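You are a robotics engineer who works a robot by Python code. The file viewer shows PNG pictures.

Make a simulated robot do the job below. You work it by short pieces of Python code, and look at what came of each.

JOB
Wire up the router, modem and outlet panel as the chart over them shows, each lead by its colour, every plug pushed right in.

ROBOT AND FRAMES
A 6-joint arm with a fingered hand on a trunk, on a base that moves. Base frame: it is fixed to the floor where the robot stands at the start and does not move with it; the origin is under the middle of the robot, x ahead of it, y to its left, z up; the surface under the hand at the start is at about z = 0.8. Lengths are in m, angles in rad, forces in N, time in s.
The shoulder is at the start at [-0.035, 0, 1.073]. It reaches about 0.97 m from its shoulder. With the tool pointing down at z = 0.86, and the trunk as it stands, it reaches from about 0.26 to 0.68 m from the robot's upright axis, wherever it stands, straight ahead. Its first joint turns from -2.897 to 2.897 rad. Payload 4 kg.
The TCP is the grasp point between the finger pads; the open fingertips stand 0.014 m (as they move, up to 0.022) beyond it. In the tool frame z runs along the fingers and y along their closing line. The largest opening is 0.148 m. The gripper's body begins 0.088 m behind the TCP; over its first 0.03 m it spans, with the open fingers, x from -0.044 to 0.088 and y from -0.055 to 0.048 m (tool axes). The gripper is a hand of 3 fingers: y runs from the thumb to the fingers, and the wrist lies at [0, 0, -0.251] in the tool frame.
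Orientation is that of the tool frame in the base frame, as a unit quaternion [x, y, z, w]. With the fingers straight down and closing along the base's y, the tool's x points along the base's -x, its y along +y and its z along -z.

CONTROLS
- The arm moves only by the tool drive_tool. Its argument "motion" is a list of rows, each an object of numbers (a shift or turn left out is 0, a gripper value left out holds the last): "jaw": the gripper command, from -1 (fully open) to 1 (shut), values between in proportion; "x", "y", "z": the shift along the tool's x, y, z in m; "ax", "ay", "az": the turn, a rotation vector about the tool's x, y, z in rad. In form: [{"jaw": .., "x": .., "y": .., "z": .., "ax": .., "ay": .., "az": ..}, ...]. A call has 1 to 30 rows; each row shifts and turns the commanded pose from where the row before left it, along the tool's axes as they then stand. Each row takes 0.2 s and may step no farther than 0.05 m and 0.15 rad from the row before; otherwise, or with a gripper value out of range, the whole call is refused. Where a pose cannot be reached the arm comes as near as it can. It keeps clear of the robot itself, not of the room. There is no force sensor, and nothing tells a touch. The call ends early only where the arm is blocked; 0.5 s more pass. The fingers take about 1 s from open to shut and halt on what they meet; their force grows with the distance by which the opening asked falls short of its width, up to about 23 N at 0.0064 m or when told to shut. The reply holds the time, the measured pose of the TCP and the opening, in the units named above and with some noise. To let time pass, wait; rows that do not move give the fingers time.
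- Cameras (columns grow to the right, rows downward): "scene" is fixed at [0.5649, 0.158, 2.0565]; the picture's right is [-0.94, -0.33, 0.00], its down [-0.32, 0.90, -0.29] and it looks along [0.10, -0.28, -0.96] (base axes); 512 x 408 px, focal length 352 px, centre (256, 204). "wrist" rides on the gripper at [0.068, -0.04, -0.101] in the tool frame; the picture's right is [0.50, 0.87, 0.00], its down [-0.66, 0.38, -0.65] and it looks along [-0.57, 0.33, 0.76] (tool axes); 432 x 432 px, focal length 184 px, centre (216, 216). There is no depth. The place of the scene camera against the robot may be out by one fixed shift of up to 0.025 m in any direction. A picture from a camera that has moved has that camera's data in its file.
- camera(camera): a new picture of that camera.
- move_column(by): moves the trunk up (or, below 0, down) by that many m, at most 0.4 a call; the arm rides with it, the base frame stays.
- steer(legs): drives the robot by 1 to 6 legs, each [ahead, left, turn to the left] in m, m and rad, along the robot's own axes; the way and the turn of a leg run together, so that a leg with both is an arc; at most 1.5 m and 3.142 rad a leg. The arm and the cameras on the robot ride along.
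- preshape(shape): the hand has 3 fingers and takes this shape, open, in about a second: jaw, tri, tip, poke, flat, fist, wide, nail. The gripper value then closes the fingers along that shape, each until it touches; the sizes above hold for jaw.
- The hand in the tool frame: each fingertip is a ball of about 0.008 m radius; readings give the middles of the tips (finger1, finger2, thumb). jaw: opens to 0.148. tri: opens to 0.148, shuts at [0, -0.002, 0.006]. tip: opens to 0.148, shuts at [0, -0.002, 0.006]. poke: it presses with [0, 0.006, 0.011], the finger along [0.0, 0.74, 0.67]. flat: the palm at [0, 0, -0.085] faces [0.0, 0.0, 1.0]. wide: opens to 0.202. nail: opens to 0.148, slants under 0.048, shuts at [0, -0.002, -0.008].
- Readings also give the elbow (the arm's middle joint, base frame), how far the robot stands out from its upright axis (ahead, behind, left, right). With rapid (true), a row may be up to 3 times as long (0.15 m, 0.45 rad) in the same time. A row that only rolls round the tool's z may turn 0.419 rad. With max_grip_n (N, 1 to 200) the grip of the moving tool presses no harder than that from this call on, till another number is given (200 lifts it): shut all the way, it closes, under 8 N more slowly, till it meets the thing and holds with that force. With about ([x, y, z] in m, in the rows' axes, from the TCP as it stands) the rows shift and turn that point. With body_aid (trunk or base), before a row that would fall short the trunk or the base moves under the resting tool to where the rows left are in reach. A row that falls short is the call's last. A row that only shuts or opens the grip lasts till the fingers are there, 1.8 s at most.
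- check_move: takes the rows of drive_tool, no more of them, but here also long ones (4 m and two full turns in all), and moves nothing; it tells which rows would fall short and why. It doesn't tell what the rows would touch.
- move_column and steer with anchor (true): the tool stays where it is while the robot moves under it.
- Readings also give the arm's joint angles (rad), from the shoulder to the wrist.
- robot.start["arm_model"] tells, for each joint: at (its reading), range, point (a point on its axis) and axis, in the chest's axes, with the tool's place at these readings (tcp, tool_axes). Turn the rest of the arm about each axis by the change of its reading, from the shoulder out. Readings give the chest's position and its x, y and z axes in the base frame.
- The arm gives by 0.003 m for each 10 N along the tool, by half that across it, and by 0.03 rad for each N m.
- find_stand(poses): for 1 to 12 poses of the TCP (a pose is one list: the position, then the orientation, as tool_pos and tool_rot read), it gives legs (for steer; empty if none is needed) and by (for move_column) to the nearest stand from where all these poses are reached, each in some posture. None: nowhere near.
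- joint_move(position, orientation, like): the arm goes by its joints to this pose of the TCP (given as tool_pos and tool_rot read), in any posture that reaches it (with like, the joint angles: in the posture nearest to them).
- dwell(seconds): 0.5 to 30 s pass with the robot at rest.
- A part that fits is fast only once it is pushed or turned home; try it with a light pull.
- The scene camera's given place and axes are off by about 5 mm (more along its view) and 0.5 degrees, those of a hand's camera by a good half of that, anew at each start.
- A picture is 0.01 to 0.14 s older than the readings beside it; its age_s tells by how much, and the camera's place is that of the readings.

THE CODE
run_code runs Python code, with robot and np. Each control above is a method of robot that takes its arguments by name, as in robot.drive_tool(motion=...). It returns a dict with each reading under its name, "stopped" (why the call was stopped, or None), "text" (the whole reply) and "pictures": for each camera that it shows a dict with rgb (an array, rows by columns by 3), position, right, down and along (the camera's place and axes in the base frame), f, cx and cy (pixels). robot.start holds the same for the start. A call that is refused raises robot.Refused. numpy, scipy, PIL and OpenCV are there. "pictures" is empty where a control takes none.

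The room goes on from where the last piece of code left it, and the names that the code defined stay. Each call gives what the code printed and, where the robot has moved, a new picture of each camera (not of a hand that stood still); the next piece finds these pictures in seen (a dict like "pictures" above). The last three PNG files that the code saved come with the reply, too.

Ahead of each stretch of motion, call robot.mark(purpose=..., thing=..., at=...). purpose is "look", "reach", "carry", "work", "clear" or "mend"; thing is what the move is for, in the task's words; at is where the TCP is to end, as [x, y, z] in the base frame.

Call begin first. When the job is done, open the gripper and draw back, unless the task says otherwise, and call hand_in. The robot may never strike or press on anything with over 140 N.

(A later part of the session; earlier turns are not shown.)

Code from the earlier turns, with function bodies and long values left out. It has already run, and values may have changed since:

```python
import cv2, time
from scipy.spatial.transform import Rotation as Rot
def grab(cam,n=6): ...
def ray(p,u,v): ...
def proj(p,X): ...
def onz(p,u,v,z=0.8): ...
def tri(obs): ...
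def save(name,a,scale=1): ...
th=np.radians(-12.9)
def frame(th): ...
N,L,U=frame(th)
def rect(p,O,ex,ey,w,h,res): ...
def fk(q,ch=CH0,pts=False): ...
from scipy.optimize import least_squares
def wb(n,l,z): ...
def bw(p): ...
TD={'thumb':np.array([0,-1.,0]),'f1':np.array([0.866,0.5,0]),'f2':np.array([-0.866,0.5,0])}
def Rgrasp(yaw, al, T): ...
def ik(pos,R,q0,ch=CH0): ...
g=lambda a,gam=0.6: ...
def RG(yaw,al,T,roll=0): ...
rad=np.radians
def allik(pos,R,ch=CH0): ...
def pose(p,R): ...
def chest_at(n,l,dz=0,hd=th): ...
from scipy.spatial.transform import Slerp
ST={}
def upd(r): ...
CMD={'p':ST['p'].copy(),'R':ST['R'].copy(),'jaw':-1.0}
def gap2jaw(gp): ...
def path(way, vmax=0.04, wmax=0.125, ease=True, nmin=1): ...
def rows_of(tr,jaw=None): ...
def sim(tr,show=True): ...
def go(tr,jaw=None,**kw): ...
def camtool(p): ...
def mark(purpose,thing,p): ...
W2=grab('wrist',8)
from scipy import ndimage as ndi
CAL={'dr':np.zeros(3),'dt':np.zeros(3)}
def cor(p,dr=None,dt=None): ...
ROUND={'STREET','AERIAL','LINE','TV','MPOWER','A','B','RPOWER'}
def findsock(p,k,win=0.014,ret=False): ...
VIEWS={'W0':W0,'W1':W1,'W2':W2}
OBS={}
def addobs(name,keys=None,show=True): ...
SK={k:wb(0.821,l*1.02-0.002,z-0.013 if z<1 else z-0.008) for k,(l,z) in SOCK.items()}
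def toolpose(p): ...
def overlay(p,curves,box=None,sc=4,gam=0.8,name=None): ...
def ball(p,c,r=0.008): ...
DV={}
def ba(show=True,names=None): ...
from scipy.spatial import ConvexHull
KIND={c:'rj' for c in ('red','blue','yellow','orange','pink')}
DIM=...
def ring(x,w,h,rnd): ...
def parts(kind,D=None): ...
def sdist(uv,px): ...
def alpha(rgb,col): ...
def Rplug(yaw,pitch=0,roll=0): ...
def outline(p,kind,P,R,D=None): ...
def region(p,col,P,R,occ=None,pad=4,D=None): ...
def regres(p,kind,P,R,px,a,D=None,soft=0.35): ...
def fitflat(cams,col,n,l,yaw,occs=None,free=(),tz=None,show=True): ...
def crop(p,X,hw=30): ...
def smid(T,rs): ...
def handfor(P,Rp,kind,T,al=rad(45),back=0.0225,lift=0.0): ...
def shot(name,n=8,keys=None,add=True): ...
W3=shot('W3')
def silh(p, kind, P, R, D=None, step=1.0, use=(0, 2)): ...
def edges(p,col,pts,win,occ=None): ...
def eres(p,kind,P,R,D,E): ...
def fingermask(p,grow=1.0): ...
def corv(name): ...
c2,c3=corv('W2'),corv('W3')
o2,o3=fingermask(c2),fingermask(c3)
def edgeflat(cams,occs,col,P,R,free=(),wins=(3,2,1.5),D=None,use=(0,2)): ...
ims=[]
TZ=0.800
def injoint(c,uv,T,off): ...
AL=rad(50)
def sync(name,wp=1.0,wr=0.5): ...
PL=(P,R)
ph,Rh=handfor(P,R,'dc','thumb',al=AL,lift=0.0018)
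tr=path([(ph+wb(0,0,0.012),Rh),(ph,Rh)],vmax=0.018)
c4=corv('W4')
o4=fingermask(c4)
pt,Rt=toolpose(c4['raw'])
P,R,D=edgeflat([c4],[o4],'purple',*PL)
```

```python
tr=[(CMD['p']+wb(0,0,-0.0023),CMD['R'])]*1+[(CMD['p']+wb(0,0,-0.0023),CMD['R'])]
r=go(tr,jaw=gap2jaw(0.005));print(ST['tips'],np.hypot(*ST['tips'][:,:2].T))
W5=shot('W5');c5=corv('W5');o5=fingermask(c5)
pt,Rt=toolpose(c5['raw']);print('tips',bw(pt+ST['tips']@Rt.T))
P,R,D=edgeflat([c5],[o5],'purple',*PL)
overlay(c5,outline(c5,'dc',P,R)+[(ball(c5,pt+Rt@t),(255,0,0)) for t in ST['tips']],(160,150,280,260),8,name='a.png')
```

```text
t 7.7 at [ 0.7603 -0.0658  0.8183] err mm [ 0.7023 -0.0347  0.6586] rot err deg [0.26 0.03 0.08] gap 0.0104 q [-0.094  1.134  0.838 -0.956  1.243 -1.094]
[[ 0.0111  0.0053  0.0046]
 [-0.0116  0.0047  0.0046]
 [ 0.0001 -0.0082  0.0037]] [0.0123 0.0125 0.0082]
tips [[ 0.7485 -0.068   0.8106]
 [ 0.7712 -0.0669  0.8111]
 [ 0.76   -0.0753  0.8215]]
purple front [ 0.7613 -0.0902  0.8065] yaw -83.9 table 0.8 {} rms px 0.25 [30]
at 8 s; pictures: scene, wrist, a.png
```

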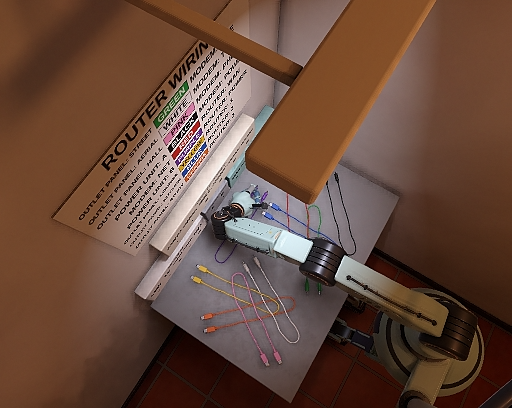

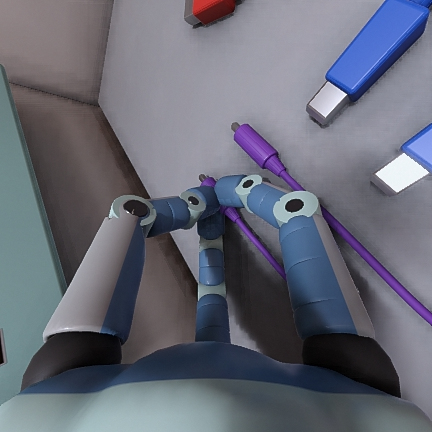

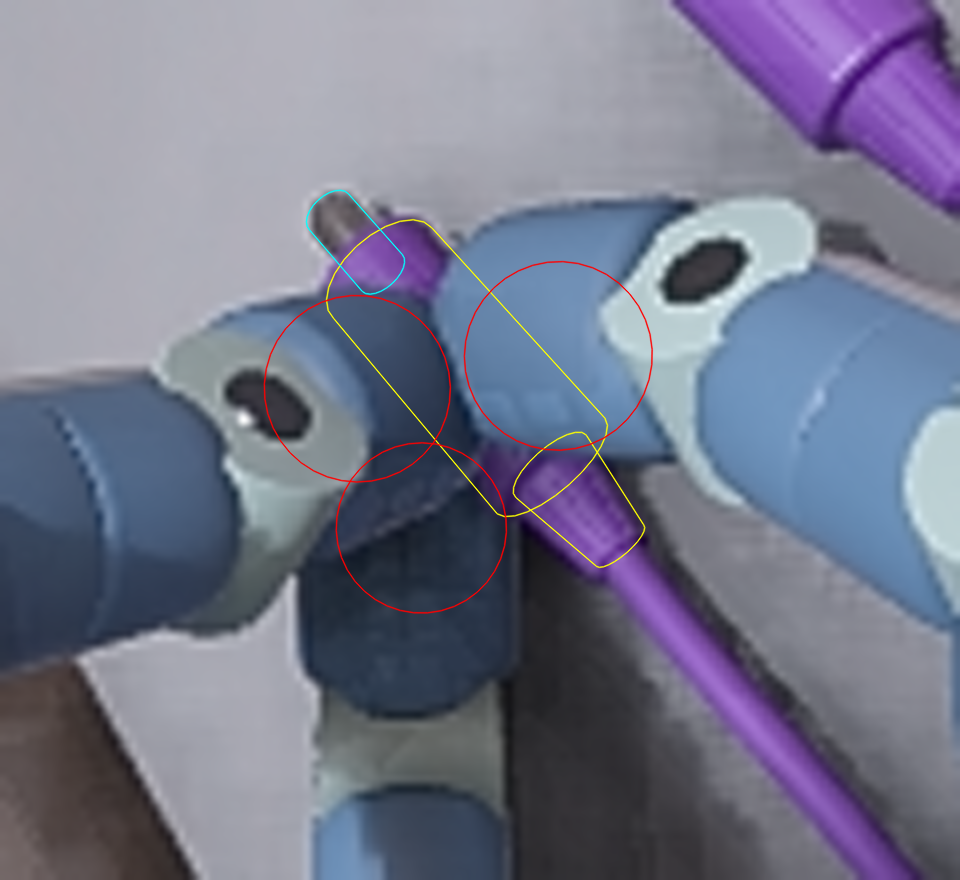

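```python
mark("carry","purple lead's plug",wb(0.79,0.03,0.93))
p0=CMD['p'].copy()
tr=[(p0+wb(*d),CMD['R']) for d in ((0,0,0.005),(-0.001,0,0.013),(-0.005,0.002,0.023),(-0.012,0.006,0.035),(-0.017,0.009,0.042))]
r=go(tr);print(ST['tips'],np.hypot(*ST['tips'][:,:2].T))
W6=shot('W6');c6=corv('W6')
save('a.png',np.hstack([g(W5['rgb'],0.8)[160:240,180:260],g(W6['rgb'],0.8)[160:240,180:260]]),7)
```

```text
t 9.3 at [ 0.7419 -0.0583  0.8594] err mm [-0.6339 -1.5391 -0.2414] rot err deg [ 0.29 -0.17  0.18] gap 0.0104 q [-0.108  1.     0.998 -0.962  1.237 -1.063]
[[ 0.0107  0.0021  0.0042]
 [-0.0099  0.0033  0.0042]
 [-0.0008 -0.0032  0.0013]] [0.0109 0.0104 0.0033]
W6 RPOWER [ 69.9 228.9] [ 0.8161 -0.1053  0.9263] 6.6 6.6 0.82
W6 1 [ 52.3 175.3] [ 0.8166 -0.1616  0.9262] 13.2 9.4 0.79
W6 2 [ 38.5 133.3] [ 0.8171 -0.218   0.926 ] 13.2 9.2 0.75
W6 3 [27.4 99.6] [ 0.8176 -0.2742  0.9259] 13.0 9.4 0.7
at 9 s; pictures: scene, wrist, a.png
```

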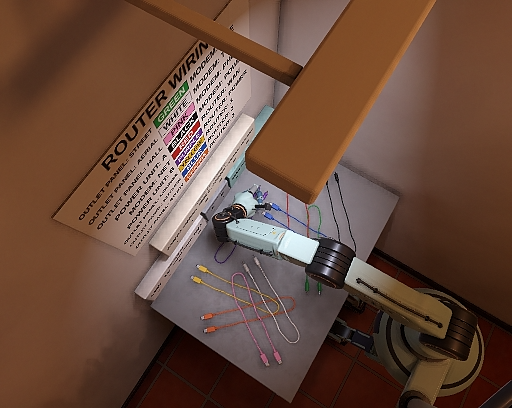

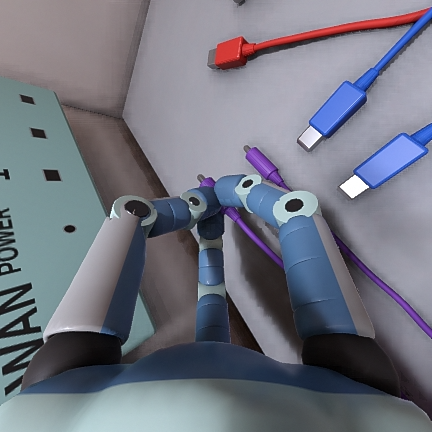

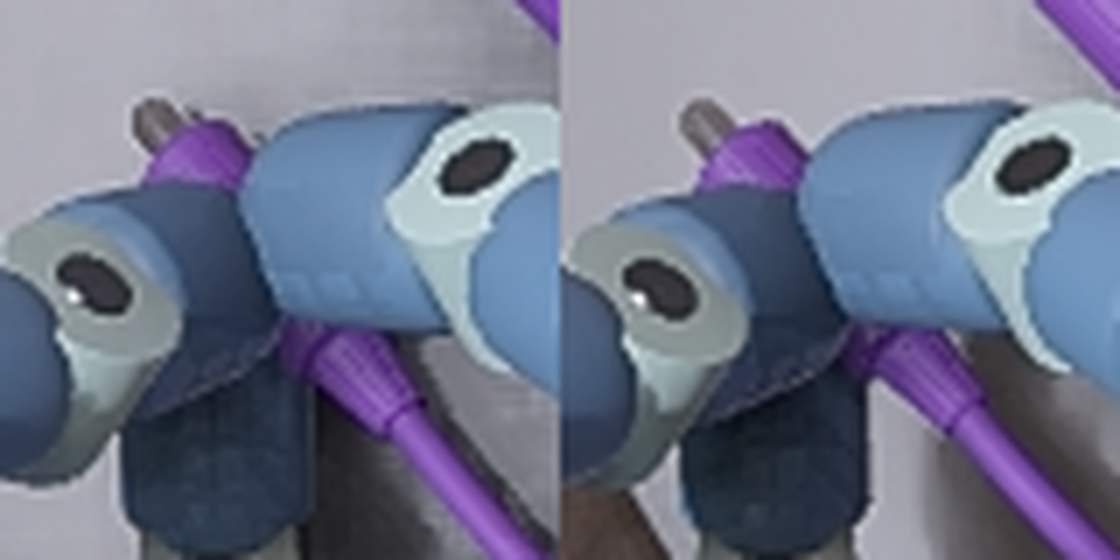

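```python
def colmask(p,grow=1):
    a=ndi.gaussian_filter(p['rgb'],(0.6,0.6,0));R_,G_,B_=a[...,0],a[...,1],a[...,2]
    M=((B_-R_)>14)&((G_-R_)>5)&((B_-G_)>3)
    M=ndi.binary_opening(M,iterations=1)
    return ndi.binary_dilation(M,iterations=grow)
def inhand(name,col,prior,sig=(0.001,0.001,0.001,0.03,0.05,0.05),occ=None,wins=(3,2,1.5,1.2),use=(0,1,2),show=True):
    # plug pose in the tool frame; prior=(P,R) in the tool frame; sig along plug axes
    c=corv(name);pt,Rt=toolpose(c['raw']);kind=KIND[col];occ=colmask(c) if occ is None else occ
    piv=np.array([-0.020,0,0]);P0,R0=prior;sig=np.array(sig);x=np.zeros(6)
    def un(x):
        R=R0@Rot.from_rotvec(x[3:]).as_matrix();return P0+R0@(piv+x[:3])-R@piv,R
    for win in wins:
        P,R=un(x);E=edges(c,col,silh(c,kind,pt+Rt@P,Rt@R,use=use),win,occ)
        def f(x):
            P,R=un(x);return np.r_[eres(c,kind,pt+Rt@P,Rt@R,None,E)*0.6,x/sig]
        s=least_squares(f,x,x_scale=sig);x=s.x
    if show: print('in hand: shift mm',(x[:3]*1000).round(2),'roll,pitchdown,yaw deg',np.degrees(x[3:]).round(1),'n',len(E),'rms px',(0.5*np.sqrt(np.mean(s.fun[:-6]**2))).round(2))
    return un(x)
def totool(name,P,R):
    pt,Rt=toolpose(corv(name)['raw']);return Rt.T@(P-pt),Rt.T@R
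def toworld(name,P,R):
    pt,Rt=toolpose(corv(name)['raw']);return pt+Rt@P,Rt@R
ba(show=False)
c4=corv('W4');P4,R4,_=edgeflat([c4],[o4],'purple',*PL)
pr=totool('W5',P4,R4)
H5=inhand('W5','purple',pr,sig=(0.002,0.002,0.0003,0.01,0.01,0.1))
H6=inhand('W6','purple',H5,sig=(0.0005,0.0007,0.0007,0.01,0.04,0.04))
ims=[]
for nm,H in (('W5',H5),('W6',H6)):
    c=corv(nm);ims.append(overlay(c,outline(c,'dc',*toworld(nm,*H)),(180,160,260,240),7));print(H[0],H[1][:,0],bw(toworld(nm,*H)[0]),bw(toworld(nm,*H)[1][:,0]))
save('a.png',np.hstack(ims))
def wallR(): return np.array(frame(th+CAL['dth'])).T
def insert_pose(H,kind,k,dist,roll=0.0,Rh=None):
    # tip end 'dist' short of the face
    W_=wallR()
    if Rh is None: Rh=W_@Rot.from_rotvec([roll,0,0]).as_matrix()@H[1].T
    tip=H[0]+H[1][:,0]*DIM[kind]['Lt']
    return SK[k]-W_[:,0]*dist-Rh@tip,Rh
sync('W6')
pi_,Ri=insert_pose(H6,'dc','B',0.022,rad(-25))
mid=Slerp([0,1],Rot.from_matrix([CMD['R'],Ri]))(0.55).as_matrix()
tr=path([(wb(0.735,-0.01,0.915),mid),(pi_,Ri)]);sim(tr);print(robot.check_move(motion=rows_of(tr))['text'])
```

```text
purple front [ 0.7601 -0.0885  0.8065] yaw -87.2 table 0.8 {} rms px 0.24 [86]
in hand: shift mm [ 2.13  0.63 -0.05] roll,pitchdown,yaw deg [-0.   0.5  2.2] n 62 rms px 0.25
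in hand: shift mm [ 0.09 -0.21  0.4 ] roll,pitchdown,yaw deg [ 0.  -1.8  1.2] n 69 rms px 0.24
[-0.0004 -0.0065  0.0252] [-0.0223 -0.6408  0.7674] [ 0.7616 -0.0906  0.8063] [ 0.0872 -0.9962 -0.0084]
[-0.0007 -0.0073  0.0246] [-0.0435 -0.6635  0.747 ] [ 0.7454 -0.0812  0.8497] [ 0.1106 -0.9936  0.024 ]
sync mm [ 0.5882 -0.9982  0.3377] deg [ 0.27 -0.14  0.23]
[[-0.12  0.96  1.08 -1.    1.2  -1.06  0.    0.74 -0.05  0.87  0.72  0.14  1.02]
 [-0.13  0.9   1.19 -1.08  1.13 -1.08  0.    0.74 -0.05  0.88  0.7   0.15  1.03]
 [-0.15  0.84  1.3  -1.16  1.07 -1.09  0.    0.74 -0.04  0.88  0.68  0.15  1.04]
 [-0.16  0.79  1.39 -1.24  1.01 -1.1   0.    0.74 -0.03  0.89  0.66  0.15  1.04]
 [-0.16  0.74  1.48 -1.33  0.96 -1.12  0.    0.74 -0.03  0.9   0.64  0.16  1.05]
 [-0.17  0.7   1.56 -1.42  0.9  -1.13  0.    0.74 -0.02  0.91  0.63  0.15  1.05]
 [-0.17  0.66  1.63 -1.51  0.85 -1.14  0.    0.74 -0.01  0.91  0.61  0.15  1.05]
 [-0.17  0.62  1.7  -1.61  0.79 -1.15  0.    0.73 -0.01  0.92  0.59  0.15  1.06]
 [-0.16  0.59  1.75 -1.71  0.73 -1.17  0.    0.74  0.    0.92  0.58  0.14  1.06]
 [-0.15  0.57  1.78 -1.8   0.68 -1.19  0.    0.74  0.01  0.93  0.58  0.14  1.07]
 [-0.14  0.55  1.8  -1.89  0.61 -1.22  0.    0.75  0.02  0.93  0.57  0.13  1.07]
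 [-0.13  0.53  1.81 -1.98  0.54 -1.24  0.    0.75  0.03  0.93  0.57  0.12  1.08]
 [-0.12  0.53  1.81 -2.05  0.49 -1.26  0.    0.76  0.04  0.94  0.57  0.12  1.08]
 [-0.11  0.52  1.81 -2.08  0.47 -1.27  0.    0.76  0.04  0.94  0.57  0.12  1.08]]
every row is in reach
fingertips at the last pose, as now bent (base frame): [[0.748, -0.14, 0.937], [0.752, -0.123, 0.928], [0.752, -0.129, 0.938]]
at 9 s; pictures: scene, wrist, a.png
```

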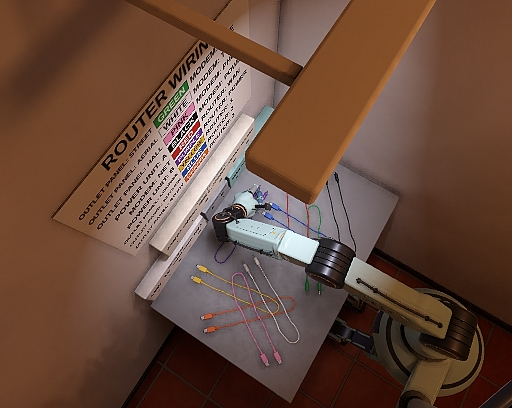

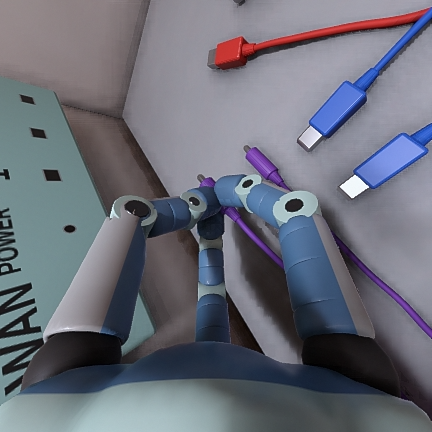

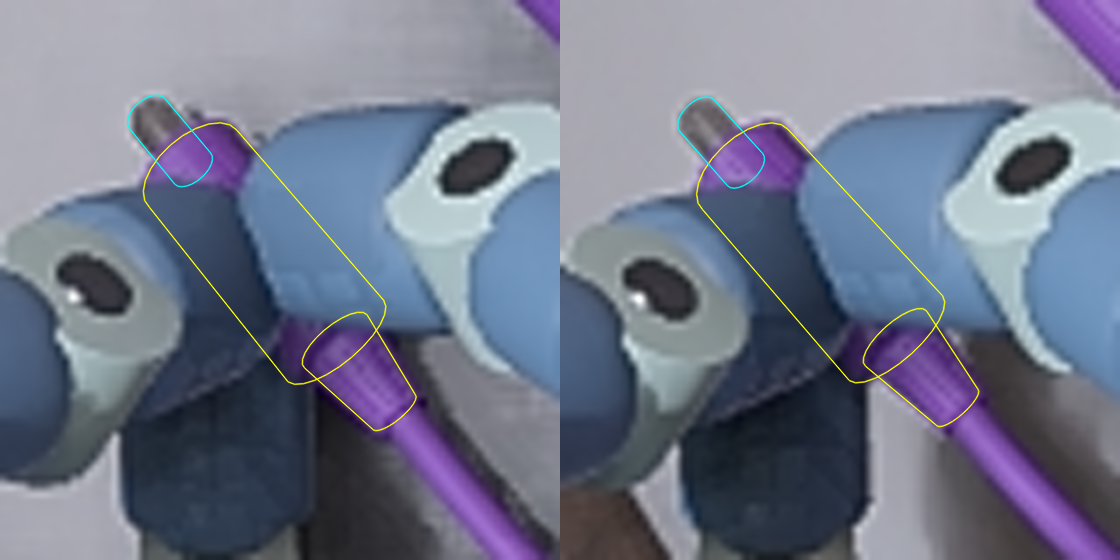

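```python
pi_,Ri=insert_pose(H6,'dc','B',0.020,rad(-20))
mid=Slerp([0,1],Rot.from_matrix([CMD['R'],Ri]))(0.55).as_matrix()
tr=path([(wb(0.738,-0.01,0.915),mid),(pi_,Ri)])
mark("carry","purple lead's plug to power unit B",pi_)
r=go(tr);print(ST['tips'])
W7=shot('W7');ba()
save('a.png',np.hstack([g(W6['rgb'],0.8)[140:240,160:260],g(W7['rgb'],0.8)[140:240,160:260]]),7)
```

```text
t 12.5 at [0.7612 0.0399 0.9358] err mm [-0.1911 -0.1537 -0.3258] rot err deg [-0.26 -0.   -0.19] gap 0.0104 q [-0.087  0.515  1.798 -2.107  0.394 -1.199]
[[ 0.0107  0.0021  0.0042]
 [-0.0099  0.0033  0.0042]
 [-0.0008 -0.0032  0.0013]]
W7 LINE [ 15.2 371.4] [0.8103 0.3964 0.9274] 7.8 5.4 0.47
W7 TV [ 32.8 349.8] [0.8109 0.341  0.9271] 6.4 5.0 0.5
W7 B [185.6 160.8] [0.8142 0.0352 0.9275] 6.4 6.0 0.83
W7 WAN [259.9  69. ] [ 0.8151 -0.0494  0.9275] 13.0 9.4 0.75
dr deg [0.0419 0.0278 0.0155] [0.0752 0.0662 0.0947] dt mm [1.1412 0.2606 2.7366] [0.4677 0.625  1.1329] 
wall deg 0.5099315849496762 0.12702917368475494 n,z,z,dn [0.8156 0.9256 1.0656 0.0002] [0.6849 1.0102 1.1934 0.9681] cost 8.328897519406164 43
L {'STREET': 0.2451, 'AERIAL': 0.1699, 'HALL': 0.0944, 'STUDY': 0.0193, 'LOUNGE': -0.0561, 'KITCHEN': -0.1312, 'LINE': 0.3946, 'TV': 0.3375, 'PHONE': 0.2823, 'MPOWER': 0.2262, 'NET': 0.1702, 'A': 0.0847, 'B': 0.0288, 'WAN': -0.0563, 'RPOWER': -0.1125, '1': -0.1686, '2': -0.2246, '3': -0.2808}
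W0 13 [-0.2 -0.6 -0.1 -0.3  0.1 -0.6]
W1 16 [ 0.1  1.   0.4  0.8 -0.2  0.6]
W2 4 [ 0.3  0.   0.3 -0.2 -0.7  0.1]
W3 2 [-0.  -0.2 -0.2 -0.4  0.2 -0.3]
W6 4 [ 0.  -0.2 -0.4 -0.   0.3  0.2]
W7 4 [-0.2 -0.1  0.  -0.1  0.2  0.3]
at 13 s; pictures: scene, wrist, a.png
```

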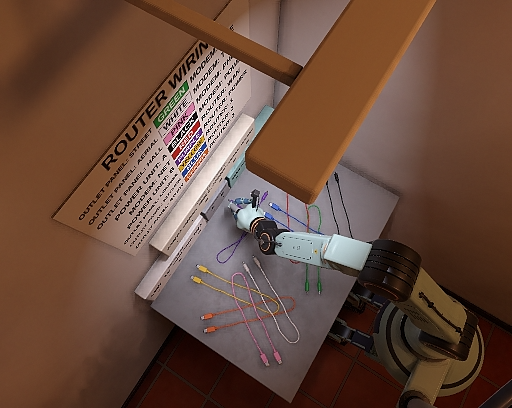

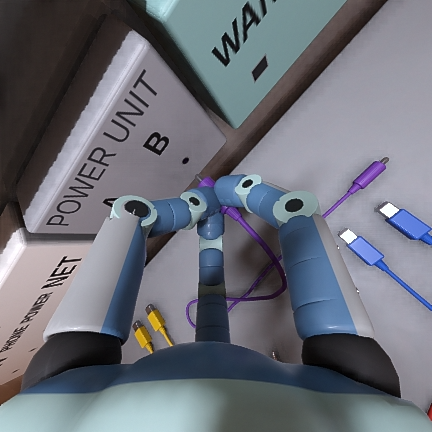

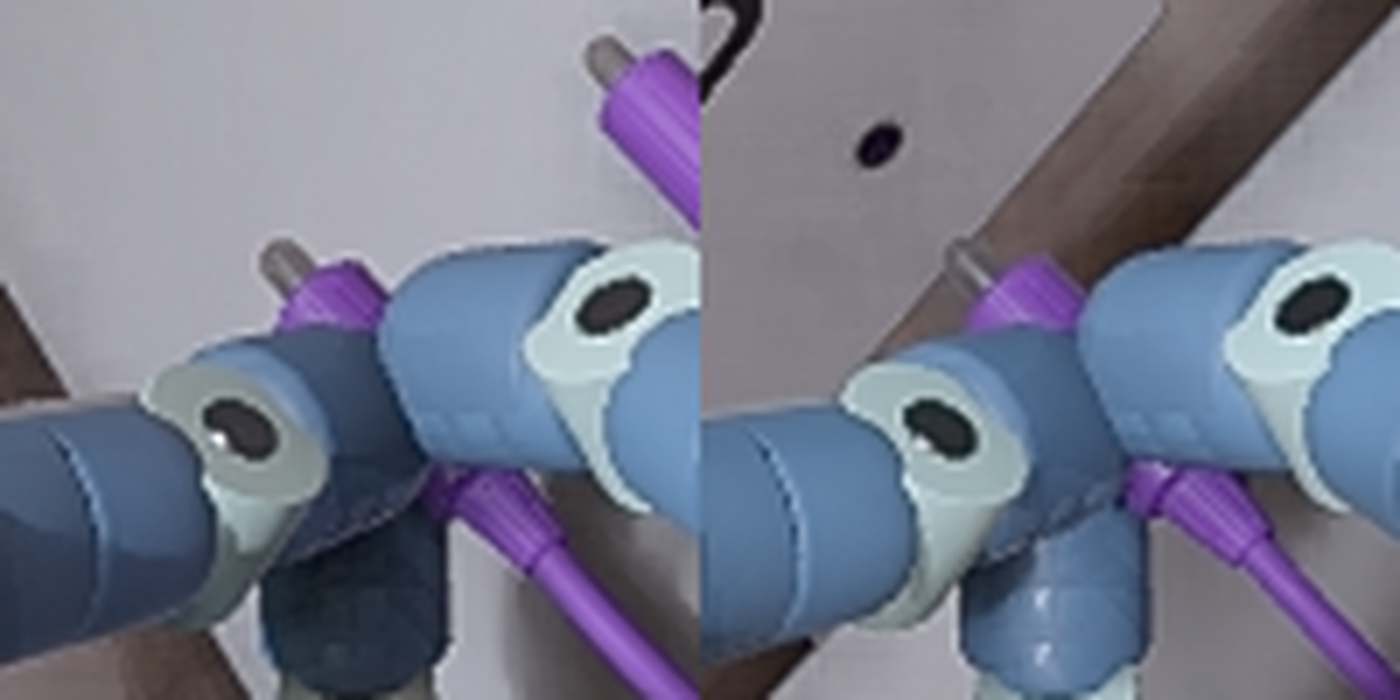

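```python
for k in DIM: DIM[k].update(r0=0.0085,r1=0.0058,Lr=0.010,ch=0.0008)
def parts(kind,D=None):
    D=D or DIM[kind];rd=kind!='rj';c=D['ch'];b=0.0005
    return [np.vstack([ring(0,D['w']-2*b,D['h']-2*b,rd),ring(-b,D['w'],D['h'],rd),ring(-D['Lb']+b,D['w'],D['h'],rd),ring(-D['Lb'],D['w']-2*b,D['h']-2*b,rd)]),
            np.vstack([ring(-D['Lb'],D['r0'],D['r0'],1),ring(-D['Lb']-D['Lr'],D['r1'],D['r1'],1)]),
            np.vstack([ring(0,D['tw'],D['th'],rd),ring(D['Lt']-1.5*c,D['tw'],D['th'],rd),ring(D['Lt'],D['tw']-2*c,D['th']-2*c,rd)])]
cs=[corv(v) for v in ('W4','W5','W6','W7')];os=[colmask(c) for c in cs]
for c,o in zip(cs,os):
    Pn,Rn=wb(0.716,-0.090,0.8065),Rplug(rad(-87))
    Pn,Rn,D=fitflat([c],'purple',0.716,-0.09,rad(-87),[o],show=False)
    Pn,Rn,D=edgeflat([c],[o],'purple',Pn,Rn,('Lb','w','Lt','tw','r0','r1','Lr'),use=(0,1,2),wins=(2,1.5,1.2))
    if c is cs[0]: im0=overlay(c,outline(c,'dc',Pn,Rn,D),crop(c,Pn-Rn[:,0]*0.014,40),9)
    if c is cs[3]: im1=overlay(c,outline(c,'dc',Pn,Rn,D),crop(c,Pn-Rn[:,0]*0.014,40),9)
save('a.png',np.hstack([im0,im1]))
```

```text
purple front [ 0.717  -0.0921  0.8063] yaw -87.0 table 0.8 {'Lb': 28.4, 'w': 12.7, 'Lt': 8.4, 'tw': 5.2, 'r0': 9.6, 'r1': 6.3, 'Lr': 8.9} rms px 0.11 [139]
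purple front [ 0.7175 -0.0924  0.8063] yaw -87.1 table 0.8 {'Lb': 28.1, 'w': 12.6, 'Lt': 8.6, 'tw': 5.2, 'r0': 9.5, 'r1': 6.4, 'Lr': 8.6} rms px 0.12 [158]
purple front [ 0.718  -0.0915  0.8063] yaw -87.1 table 0.8 {'Lb': 28.4, 'w': 12.6, 'Lt': 8.6, 'tw': 5.2, 'r0': 9.3, 'r1': 6.6, 'Lr': 8.4} rms px 0.1 [119]
purple front [ 0.7181 -0.0914  0.8064] yaw -87.2 table 0.8 {'Lb': 27.8, 'w': 12.9, 'Lt': 8.5, 'tw': 5.3, 'r0': 8.7, 'r1': 6.7, 'Lr': 8.7} rms px 0.09 [119]
at 13 s; pictures: a.png
```

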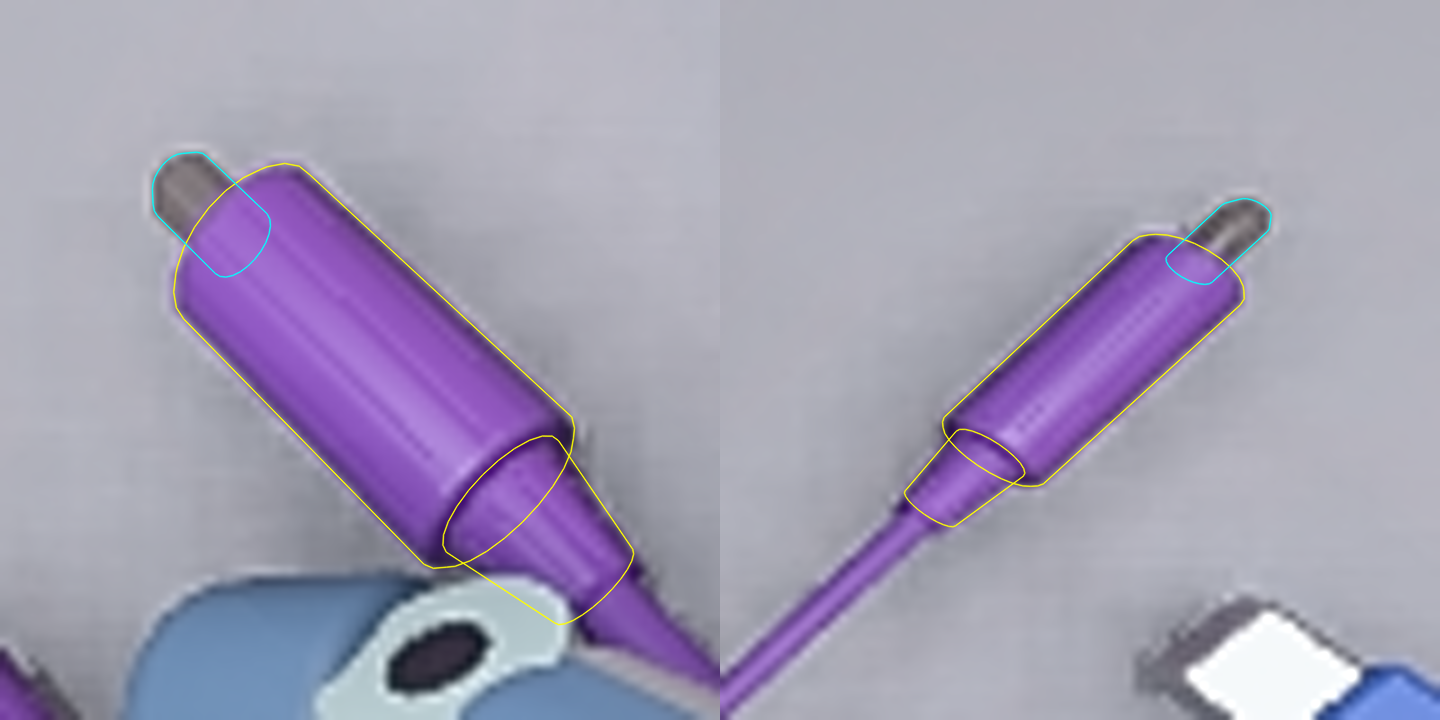

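```python
DIM['dc'].update(Lb=0.028,w=0.0127,h=0.0127,Lt=0.0087,tw=0.0052,th=0.0052,r0=0.0094,r1=0.0056,Lr=0.012)
c4=corv('W4');P4,R4,_=edgeflat([c4],[colmask(c4)],'purple',*PL,use=(0,1,2))
H5=inhand('W5','purple',totool('W5',P4,R4),sig=(0.002,0.002,0.0003,0.01,0.01,0.1))
H6=inhand('W6','purple',H5,sig=(0.0005,0.0007,0.0007,0.01,0.04,0.04))
H7=inhand('W7','purple',H6,sig=(0.0005,0.0007,0.0007,0.01,0.05,0.05))
def sockline(k):
    W_=wallR();t=np.linspace(0,2*np.pi,40)
    if k in ROUND: return SK[k]+0.0031*(np.outer(np.cos(t),W_[:,1])+np.outer(np.sin(t),U))
    return SK[k]+np.array([[1,1],[1,-1],[-1,-1],[-1,1],[1,1]])*[0.0066,0.0047]@np.array([W_[:,1],U])
def report(nm,H,kind,k):
    P,R=toworld(nm,*H);W_=wallR();tip=P+R[:,0]*DIM[kind]['Lt'];e=(tip-SK[k])@W_;a=W_.T@R
    print(nm,'tip-socket mm (in,left,up)',(e*1000).round(2),'yaw,pitch up,roll deg',np.degrees([np.arctan2(a[1,0],a[0,0]),np.arcsin(a[2,0]),np.arcsin(a[2,1])]).round(1))
    return e
ims=[]
for nm,H in (('W5',H5),('W6',H6),('W7',H7)):
    c=corv(nm);ims.append(overlay(c,outline(c,'dc',*toworld(nm,*H))+[(sockline('B'),(0,255,0))],(176,153,250,230),6));print(H[0],H[1][:,0])
report('W7',H7,'dc','B')
save('a.png',np.hstack(ims))
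```

```text
purple front [ 0.7606 -0.0899  0.8064] yaw -87.3 table 0.8 {} rms px 0.28 [127]
in hand: shift mm [ 2.21  0.5  -0.17] roll,pitchdown,yaw deg [-0.   0.4  2.6] n 68 rms px 0.27
in hand: shift mm [ 1.16 -0.06  0.49] roll,pitchdown,yaw deg [-0.   1.   2.6] n 71 rms px 0.24
in hand: shift mm [ 0.29 -0.22 -0.1 ] roll,pitchdown,yaw deg [ 0.  -0.2  1.3] n 65 rms px 0.25
[-0.0009 -0.0073  0.0265] [-0.027  -0.6412  0.7669]
[-0.0018 -0.0081  0.0272] [-0.073  -0.6264  0.7761]
[-0.002  -0.0082  0.0275] [-0.0952 -0.6272  0.773 ]
W7 tip-socket mm (in,left,up) [-18.74   0.77  -1.93] yaw,pitch up,roll deg [  1.9  -3.5 -20.2]
at 13 s; pictures: a.png
```

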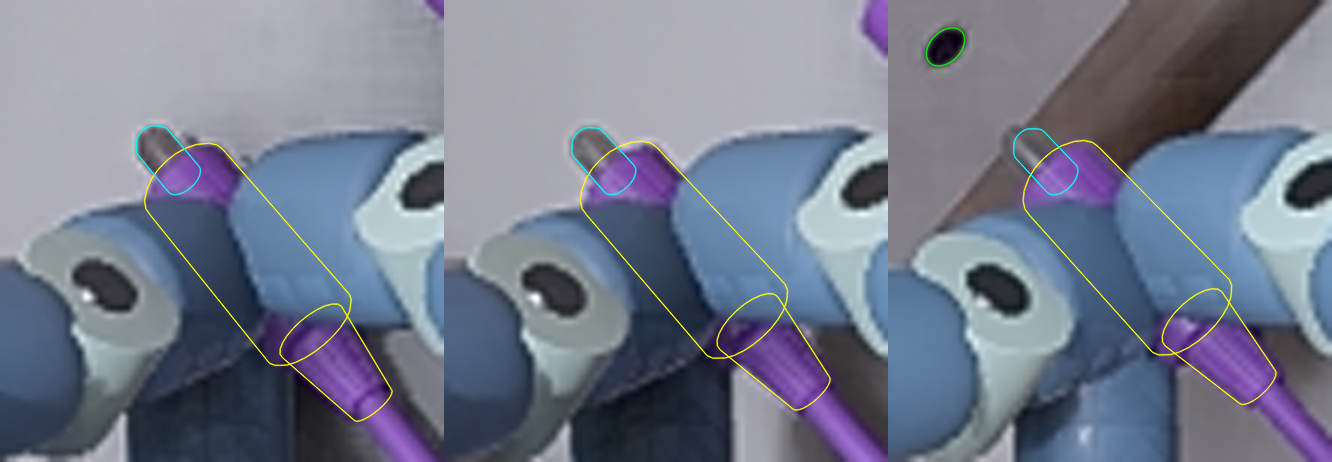

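```python
DIM['dc'].update(r1=0.0061,Lr=0.0098)
c4=corv('W4');P4,R4,D4=edgeflat([c4],[colmask(c4,2)],'purple',*PL,free=('Lb','Lt','w','tw','r0','r1'),use=(0,1,2))
P4,R4,_=edgeflat([c4],[colmask(c4,2)],'purple',P4,R4,use=(0,1,2))
H5=inhand('W5','purple',totool('W5',P4,R4),sig=(0.002,0.002,0.0003,0.01,0.01,0.1),occ=colmask(VIEWS['W5'],2))
H6=inhand('W6','purple',H5,sig=(0.0005,0.0007,0.0007,0.01,0.04,0.04),occ=colmask(VIEWS['W6'],2),wins=(2,1.5,1.2))
H7=inhand('W7','purple',H6,sig=(0.0005,0.0007,0.0007,0.01,0.05,0.05),occ=colmask(VIEWS['W7'],2),wins=(2.5,2,1.5,1.2))
def showfit(nm,H,col,k=None,box=(176,153,250,230),sc=6,occ=None):
    c=corv(nm);kind=KIND[col];P,R=toworld(nm,*H)
    a=overlay(c,outline(c,kind,P,R)+([(sockline(k),(0,255,0))] if k else []),box,sc)
    for e in edges(c,col,silh(c,kind,P,R,use=(0,1,2)),1.2,colmask(c,2) if occ is None else occ):
        cv2.circle(a,tuple(np.round((e[4]-box[:2])*sc-.5).astype(int)),1,(255,0,0),-1)
    return a
save('a.png',np.vstack([np.hstack([showfit(nm,H,'purple','B',(186,165,250,230),10) for nm,H in pr]) for pr in ((('W4',totool('W4',P4,R4)),('W5',H5)),(('W6',H6),('W7',H7)))]))
report('W7',H7,'dc','B')
```

```text
purple front [ 0.7606 -0.0899  0.8063] yaw -87.4 table 0.8 {'Lb': 27.7, 'Lt': 8.5, 'w': 12.6, 'tw': 5.2, 'r0': 8.6, 'r1': 5.0} rms px 0.2 [120]
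purple front [ 0.7606 -0.0901  0.8064] yaw -87.5 table 0.8 {} rms px 0.28 [120]
in hand: shift mm [ 1.85  0.45 -0.12] roll,pitchdown,yaw deg [-0.   0.3  2.6] n 61 rms px 0.23
in hand: shift mm [ 0.03  0.06 -0.02] roll,pitchdown,yaw deg [-0.  -3.   0.6] n 64 rms px 0.21
in hand: shift mm [ 0.43 -0.24  0.12] roll,pitchdown,yaw deg [-0.  -2.9  0.1] n 60 rms px 0.28
W7 tip-socket mm (in,left,up) [-19.85   0.39   1.65] yaw,pitch up,roll deg [  1.    4.1 -20.4]
at 13 s; pictures: a.png
```

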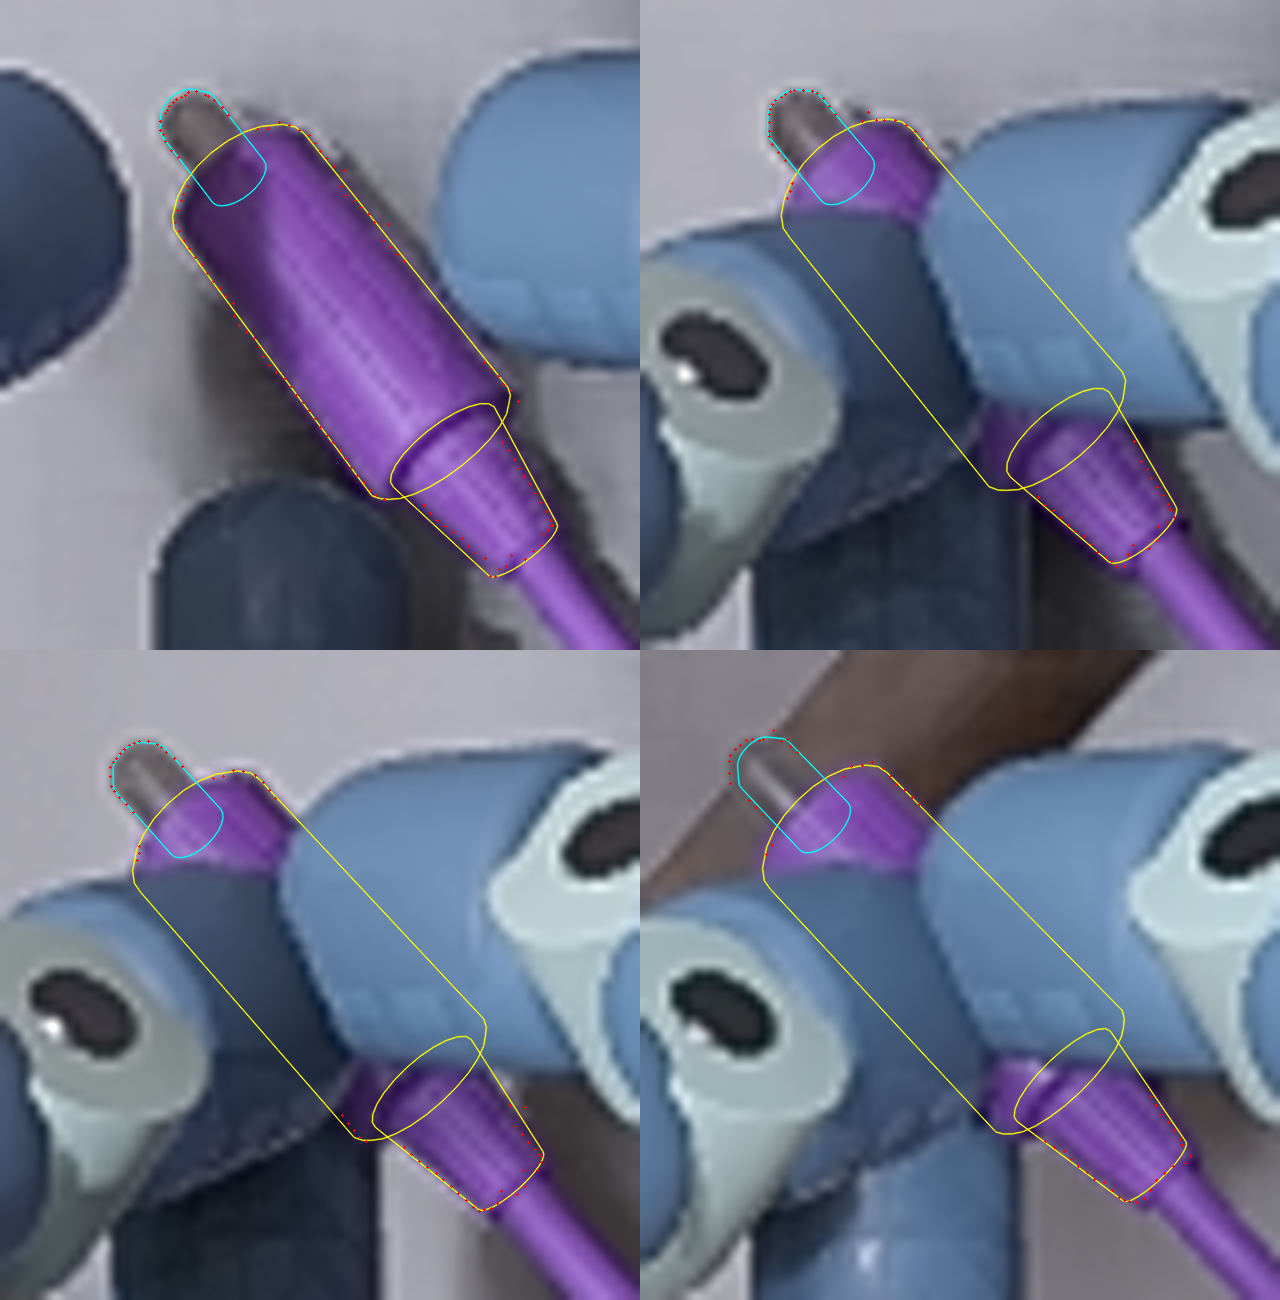

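```python
H7=inhand('W7','purple',H7,sig=(0.0005,0.0007,0.0007,0.01,0.05,0.05),occ=colmask(VIEWS['W7'],2),wins=(2,1.5,1.2))
report('W7',H7,'dc','B');sync('W7')
def level(H,kind,roll=None):
    # hand rotation that lays the plug's axis on the wall's normal by the smallest turn
    a=CMD['R']@H[1][:,0];n=wallR()[:,0];v=np.cross(a,n)
    Rh=Rot.from_rotvec(v/max(np.linalg.norm(v),1e-9)*np.arcsin(np.linalg.norm(v))).as_matrix()@CMD['R']
    if roll is not None:
        b=wallR().T@Rh@H[1][:,1];Rh=Rot.from_rotvec(n*(roll-np.arctan2(b[2],b[1]))).as_matrix()@Rh
    return Rh
pi_,Ri=insert_pose(H7,'dc','B',0.003,Rh=level(H7,'dc'))
mark("carry","purple lead's plug to power unit B",pi_)
r=go(path([(pi_,Ri)],vmax=0.008));print(ST['tips'])
W8=shot('W8',12);ba(show=False)
H8=inhand('W8','purple',H7,sig=(0.0005,0.0007,0.0007,0.01,0.03,0.03),occ=colmask(W8,2),wins=(2,1.5,1.2));report('W8',H8,'dc','B')
save('a.png',np.hstack([overlay(W8,[],(180,160,250,230),10),showfit('W8',H8,'purple','B',(180,160,250,230),10)]))
```

```text
in hand: shift mm [ 0.04  0.07 -0.07] roll,pitchdown,yaw deg [-0.  -1.5 -0.7] n 62 rms px 0.23
W7 tip-socket mm (in,left,up) [-19.88   0.37   2.41] yaw,pitch up,roll deg [  0.8   5.8 -20.3]
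sync mm [ 0.4482 -0.6637 -0.2441] deg [-0.29  0.06 -0.17]
t 13.7 at [0.7794 0.0394 0.9368] err mm [-0.3516 -0.2863 -0.0026] rot err deg [-0.16 -0.19  0.07] gap 0.0104 q [-0.087  0.55   1.653 -1.562  0.34  -1.761]
[[ 0.0107  0.0021  0.0042]
 [-0.0099  0.0033  0.0042]
 [-0.0008 -0.0032  0.0013]]
W8 LINE [ 17.1 389.5] [0.8121 0.4012 0.9261] 9.2 5.4 0.42
W8 B [194.8 172.2] [0.8153 0.0353 0.9271] 6.6 6.2 0.73
W8 WAN [274.7  74.7] [ 0.8161 -0.0492  0.9272] 13.0 9.2 0.69
in hand: shift mm [-0.08 -0.1  -0.23] roll,pitchdown,yaw deg [-0.  -1.1  1.6] n 60 rms px 0.27
W8 tip-socket mm (in,left,up) [-3.4   0.85  0.57] yaw,pitch up,roll deg [  1.9   0.5 -20.2]
at 14 s; pictures: scene, wrist, a.png
```

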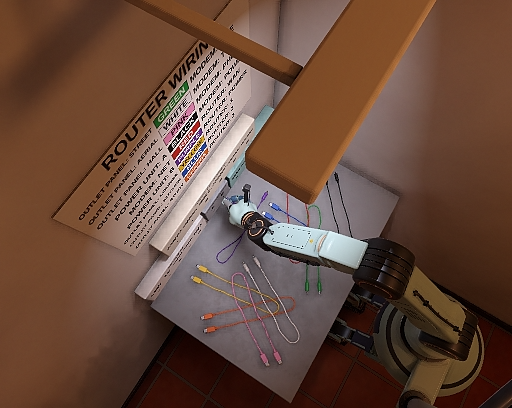

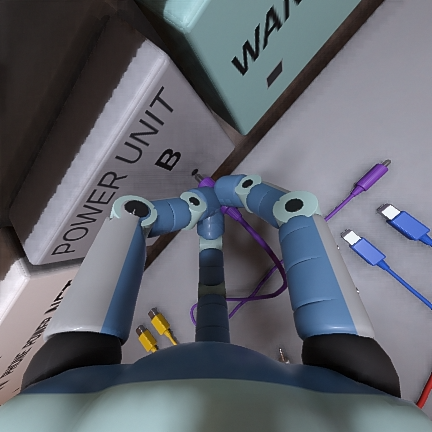

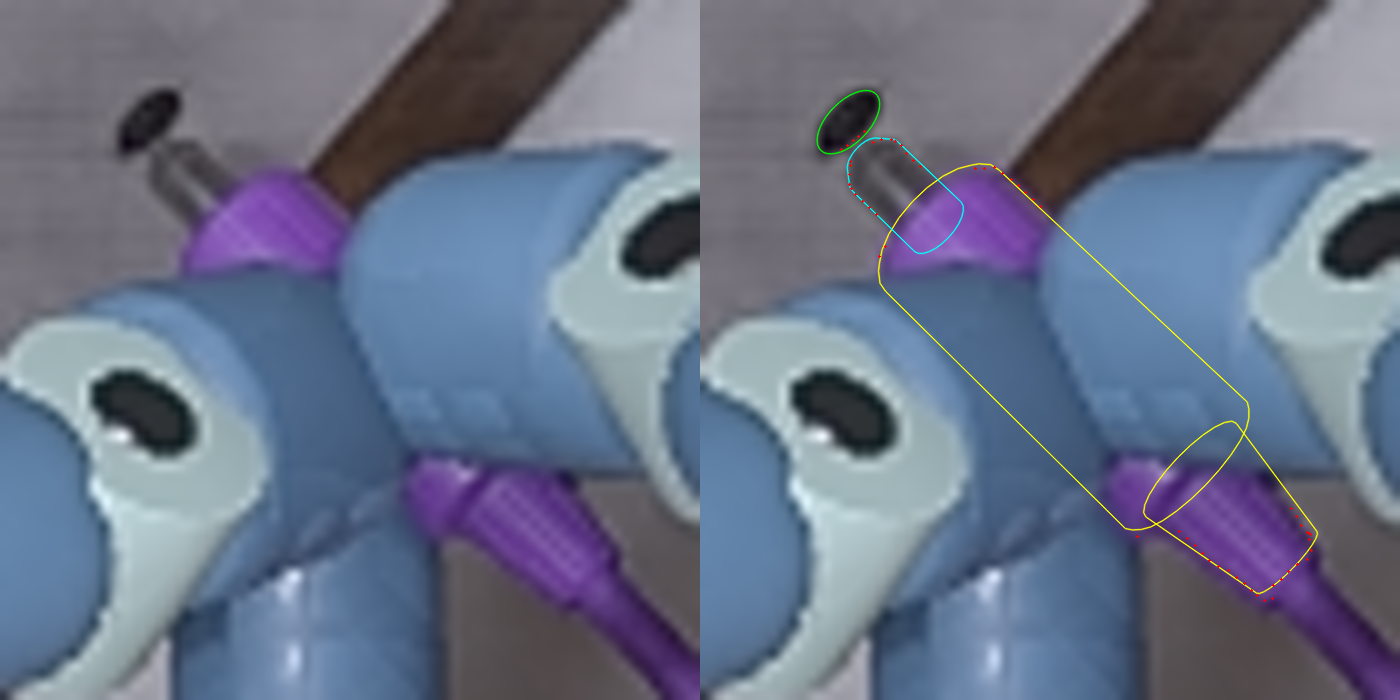

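```python
def ww(n,l,z): return wallR()@np.array([n,l,z])/1000
p0=CMD['p'].copy();mark("work","purple lead's plug into power unit B",p0+ww(12,-1,-0.6))
r=go([(p0+ww(*d),CMD['R']) for d in ((1.5,-1.1,-0.6),(4,-1.1,-0.6),(6.4,-1.1,-0.6))]);print(ST['tips'])
W9=shot('W9',12,keys=['WAN','RPOWER','1'])
ba(show=False)
def camshift(a,b):
    pa,pb=toolpose(corv(a)['raw'])[0],toolpose(corv(b)['raw'])[0]
    print('hand moved mm',((pb-pa)@wallR()*1000).round(2),'told',((VIEWS[b]['cmd'][0]-VIEWS[a]['cmd'][0])@wallR()*1000).round(2))
camshift('W8','W9')
H9=inhand('W9','purple',H8,sig=(0.001,0.0007,0.0007,0.01,0.04,0.04),occ=colmask(W9,2),wins=(2,1.5,1.2),use=(0,1));report('W9',H9,'dc','B')
save('a.png',np.hstack([overlay(W9,[],(180,160,250,230),10),showfit('W9',H9,'purple','B',(180,160,250,230),10)]))
```

```text
t 14.5 at [0.7848 0.0396 0.9366] err mm [-1.3722  0.962   0.3974] rot err deg [-0.14 -0.02 -0.03] gap 0.0104 q [-0.086  0.562  1.63  -1.529  0.34  -1.798]
[[ 0.0107  0.0021  0.0042]
 [-0.0099  0.0033  0.0042]
 [-0.0008 -0.0032  0.0013]]
W9 WAN [279.6  79.3] [ 0.8164 -0.0504  0.9233] 13.2 9.4 0.67
hand moved mm [ 5.65 -1.02 -0.89] told [ 6.4 -1.1 -0.6]
in hand: shift mm [ 0.21  0.18 -0.39] roll,pitchdown,yaw deg [0.  1.3 0.9] n 38 rms px 0.25
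W9 tip-socket mm (in,left,up) [ 2.31  0.15 -1.69] yaw,pitch up,roll deg [  2.3  -1.1 -20.2]
at 15 s; pictures: scene, wrist, a.png
```

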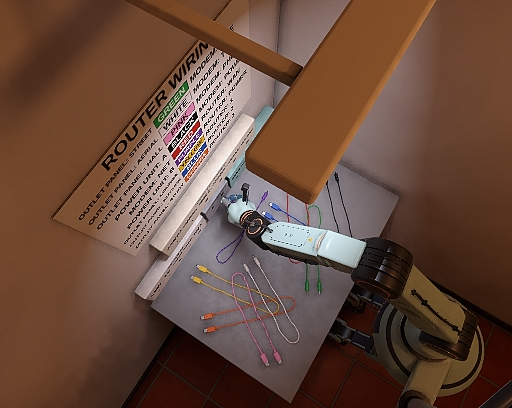

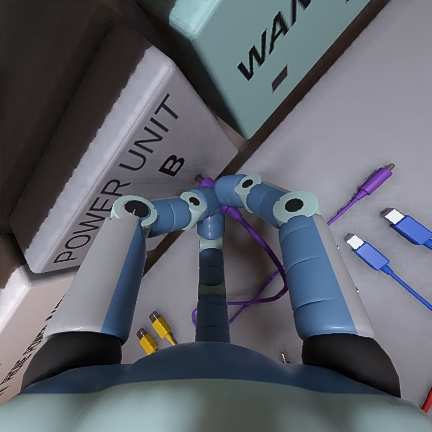

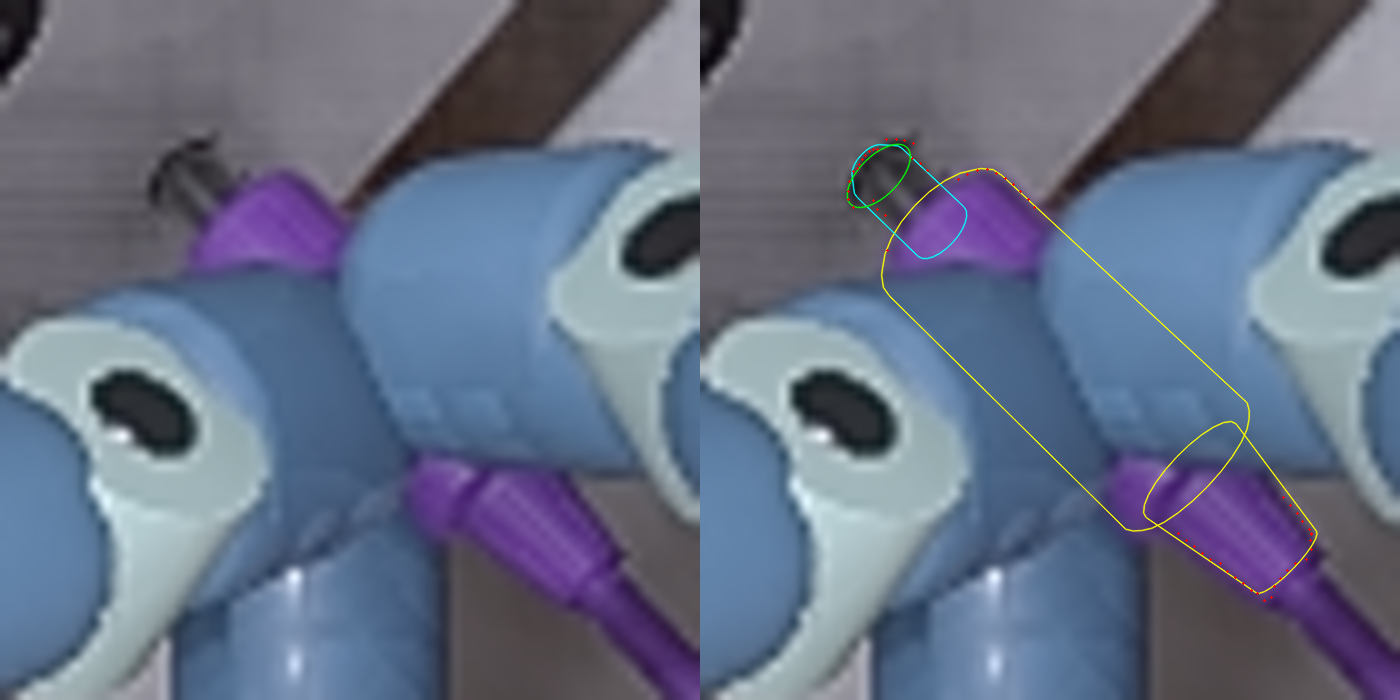

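```python
p0=CMD['p'].copy()
r=go([(p0+ww(*d),CMD['R']) for d in ((3,0,0.2),(6,0,0.3),(8.3,0,0.3))]);print(ST['tips'])
W10=shot('W10',12,keys=['WAN','RPOWER','1'])
ba(show=False)
camshift('W9','W10')
H10=inhand('W10','purple',H9,sig=(0.001,0.0007,0.0007,0.01,0.04,0.04),occ=colmask(W10,2),wins=(2,1.5,1.2),use=(0,1));report('W10',H10,'dc','B')
save('a.png',np.hstack([overlay(W10,[],(180,160,250,230),10),showfit('W10',H10,'purple','B',(180,160,250,230),10)]))
```

```text
t 15.6 at [0.7918 0.0395 0.9368] err mm [-2.6639  0.7461  0.2974] rot err deg [-0.13  0.14 -0.13] gap 0.0097 q [-0.086  0.576  1.597 -1.468  0.342 -1.862]
[[ 0.0105  0.0037  0.0044]
 [-0.0103  0.0038  0.0049]
 [ 0.0005 -0.0021  0.0008]]
W10 WAN [286.5  85.5] [ 0.8162 -0.0502  0.9234] 13.2 9.6 0.64
hand moved mm [5.83 0.09 1.84] told [8.3 0.  0.3]
in hand: shift mm [-0.6  -0.31 -0.19] roll,pitchdown,yaw deg [-0.  -0.7  1.3] n 30 rms px 0.2
W10 tip-socket mm (in,left,up) [ 7.44  0.68 -0.03] yaw,pitch up,roll deg [  3.7  -1.  -20.2]
at 16 s; pictures: scene, wrist, a.png
```

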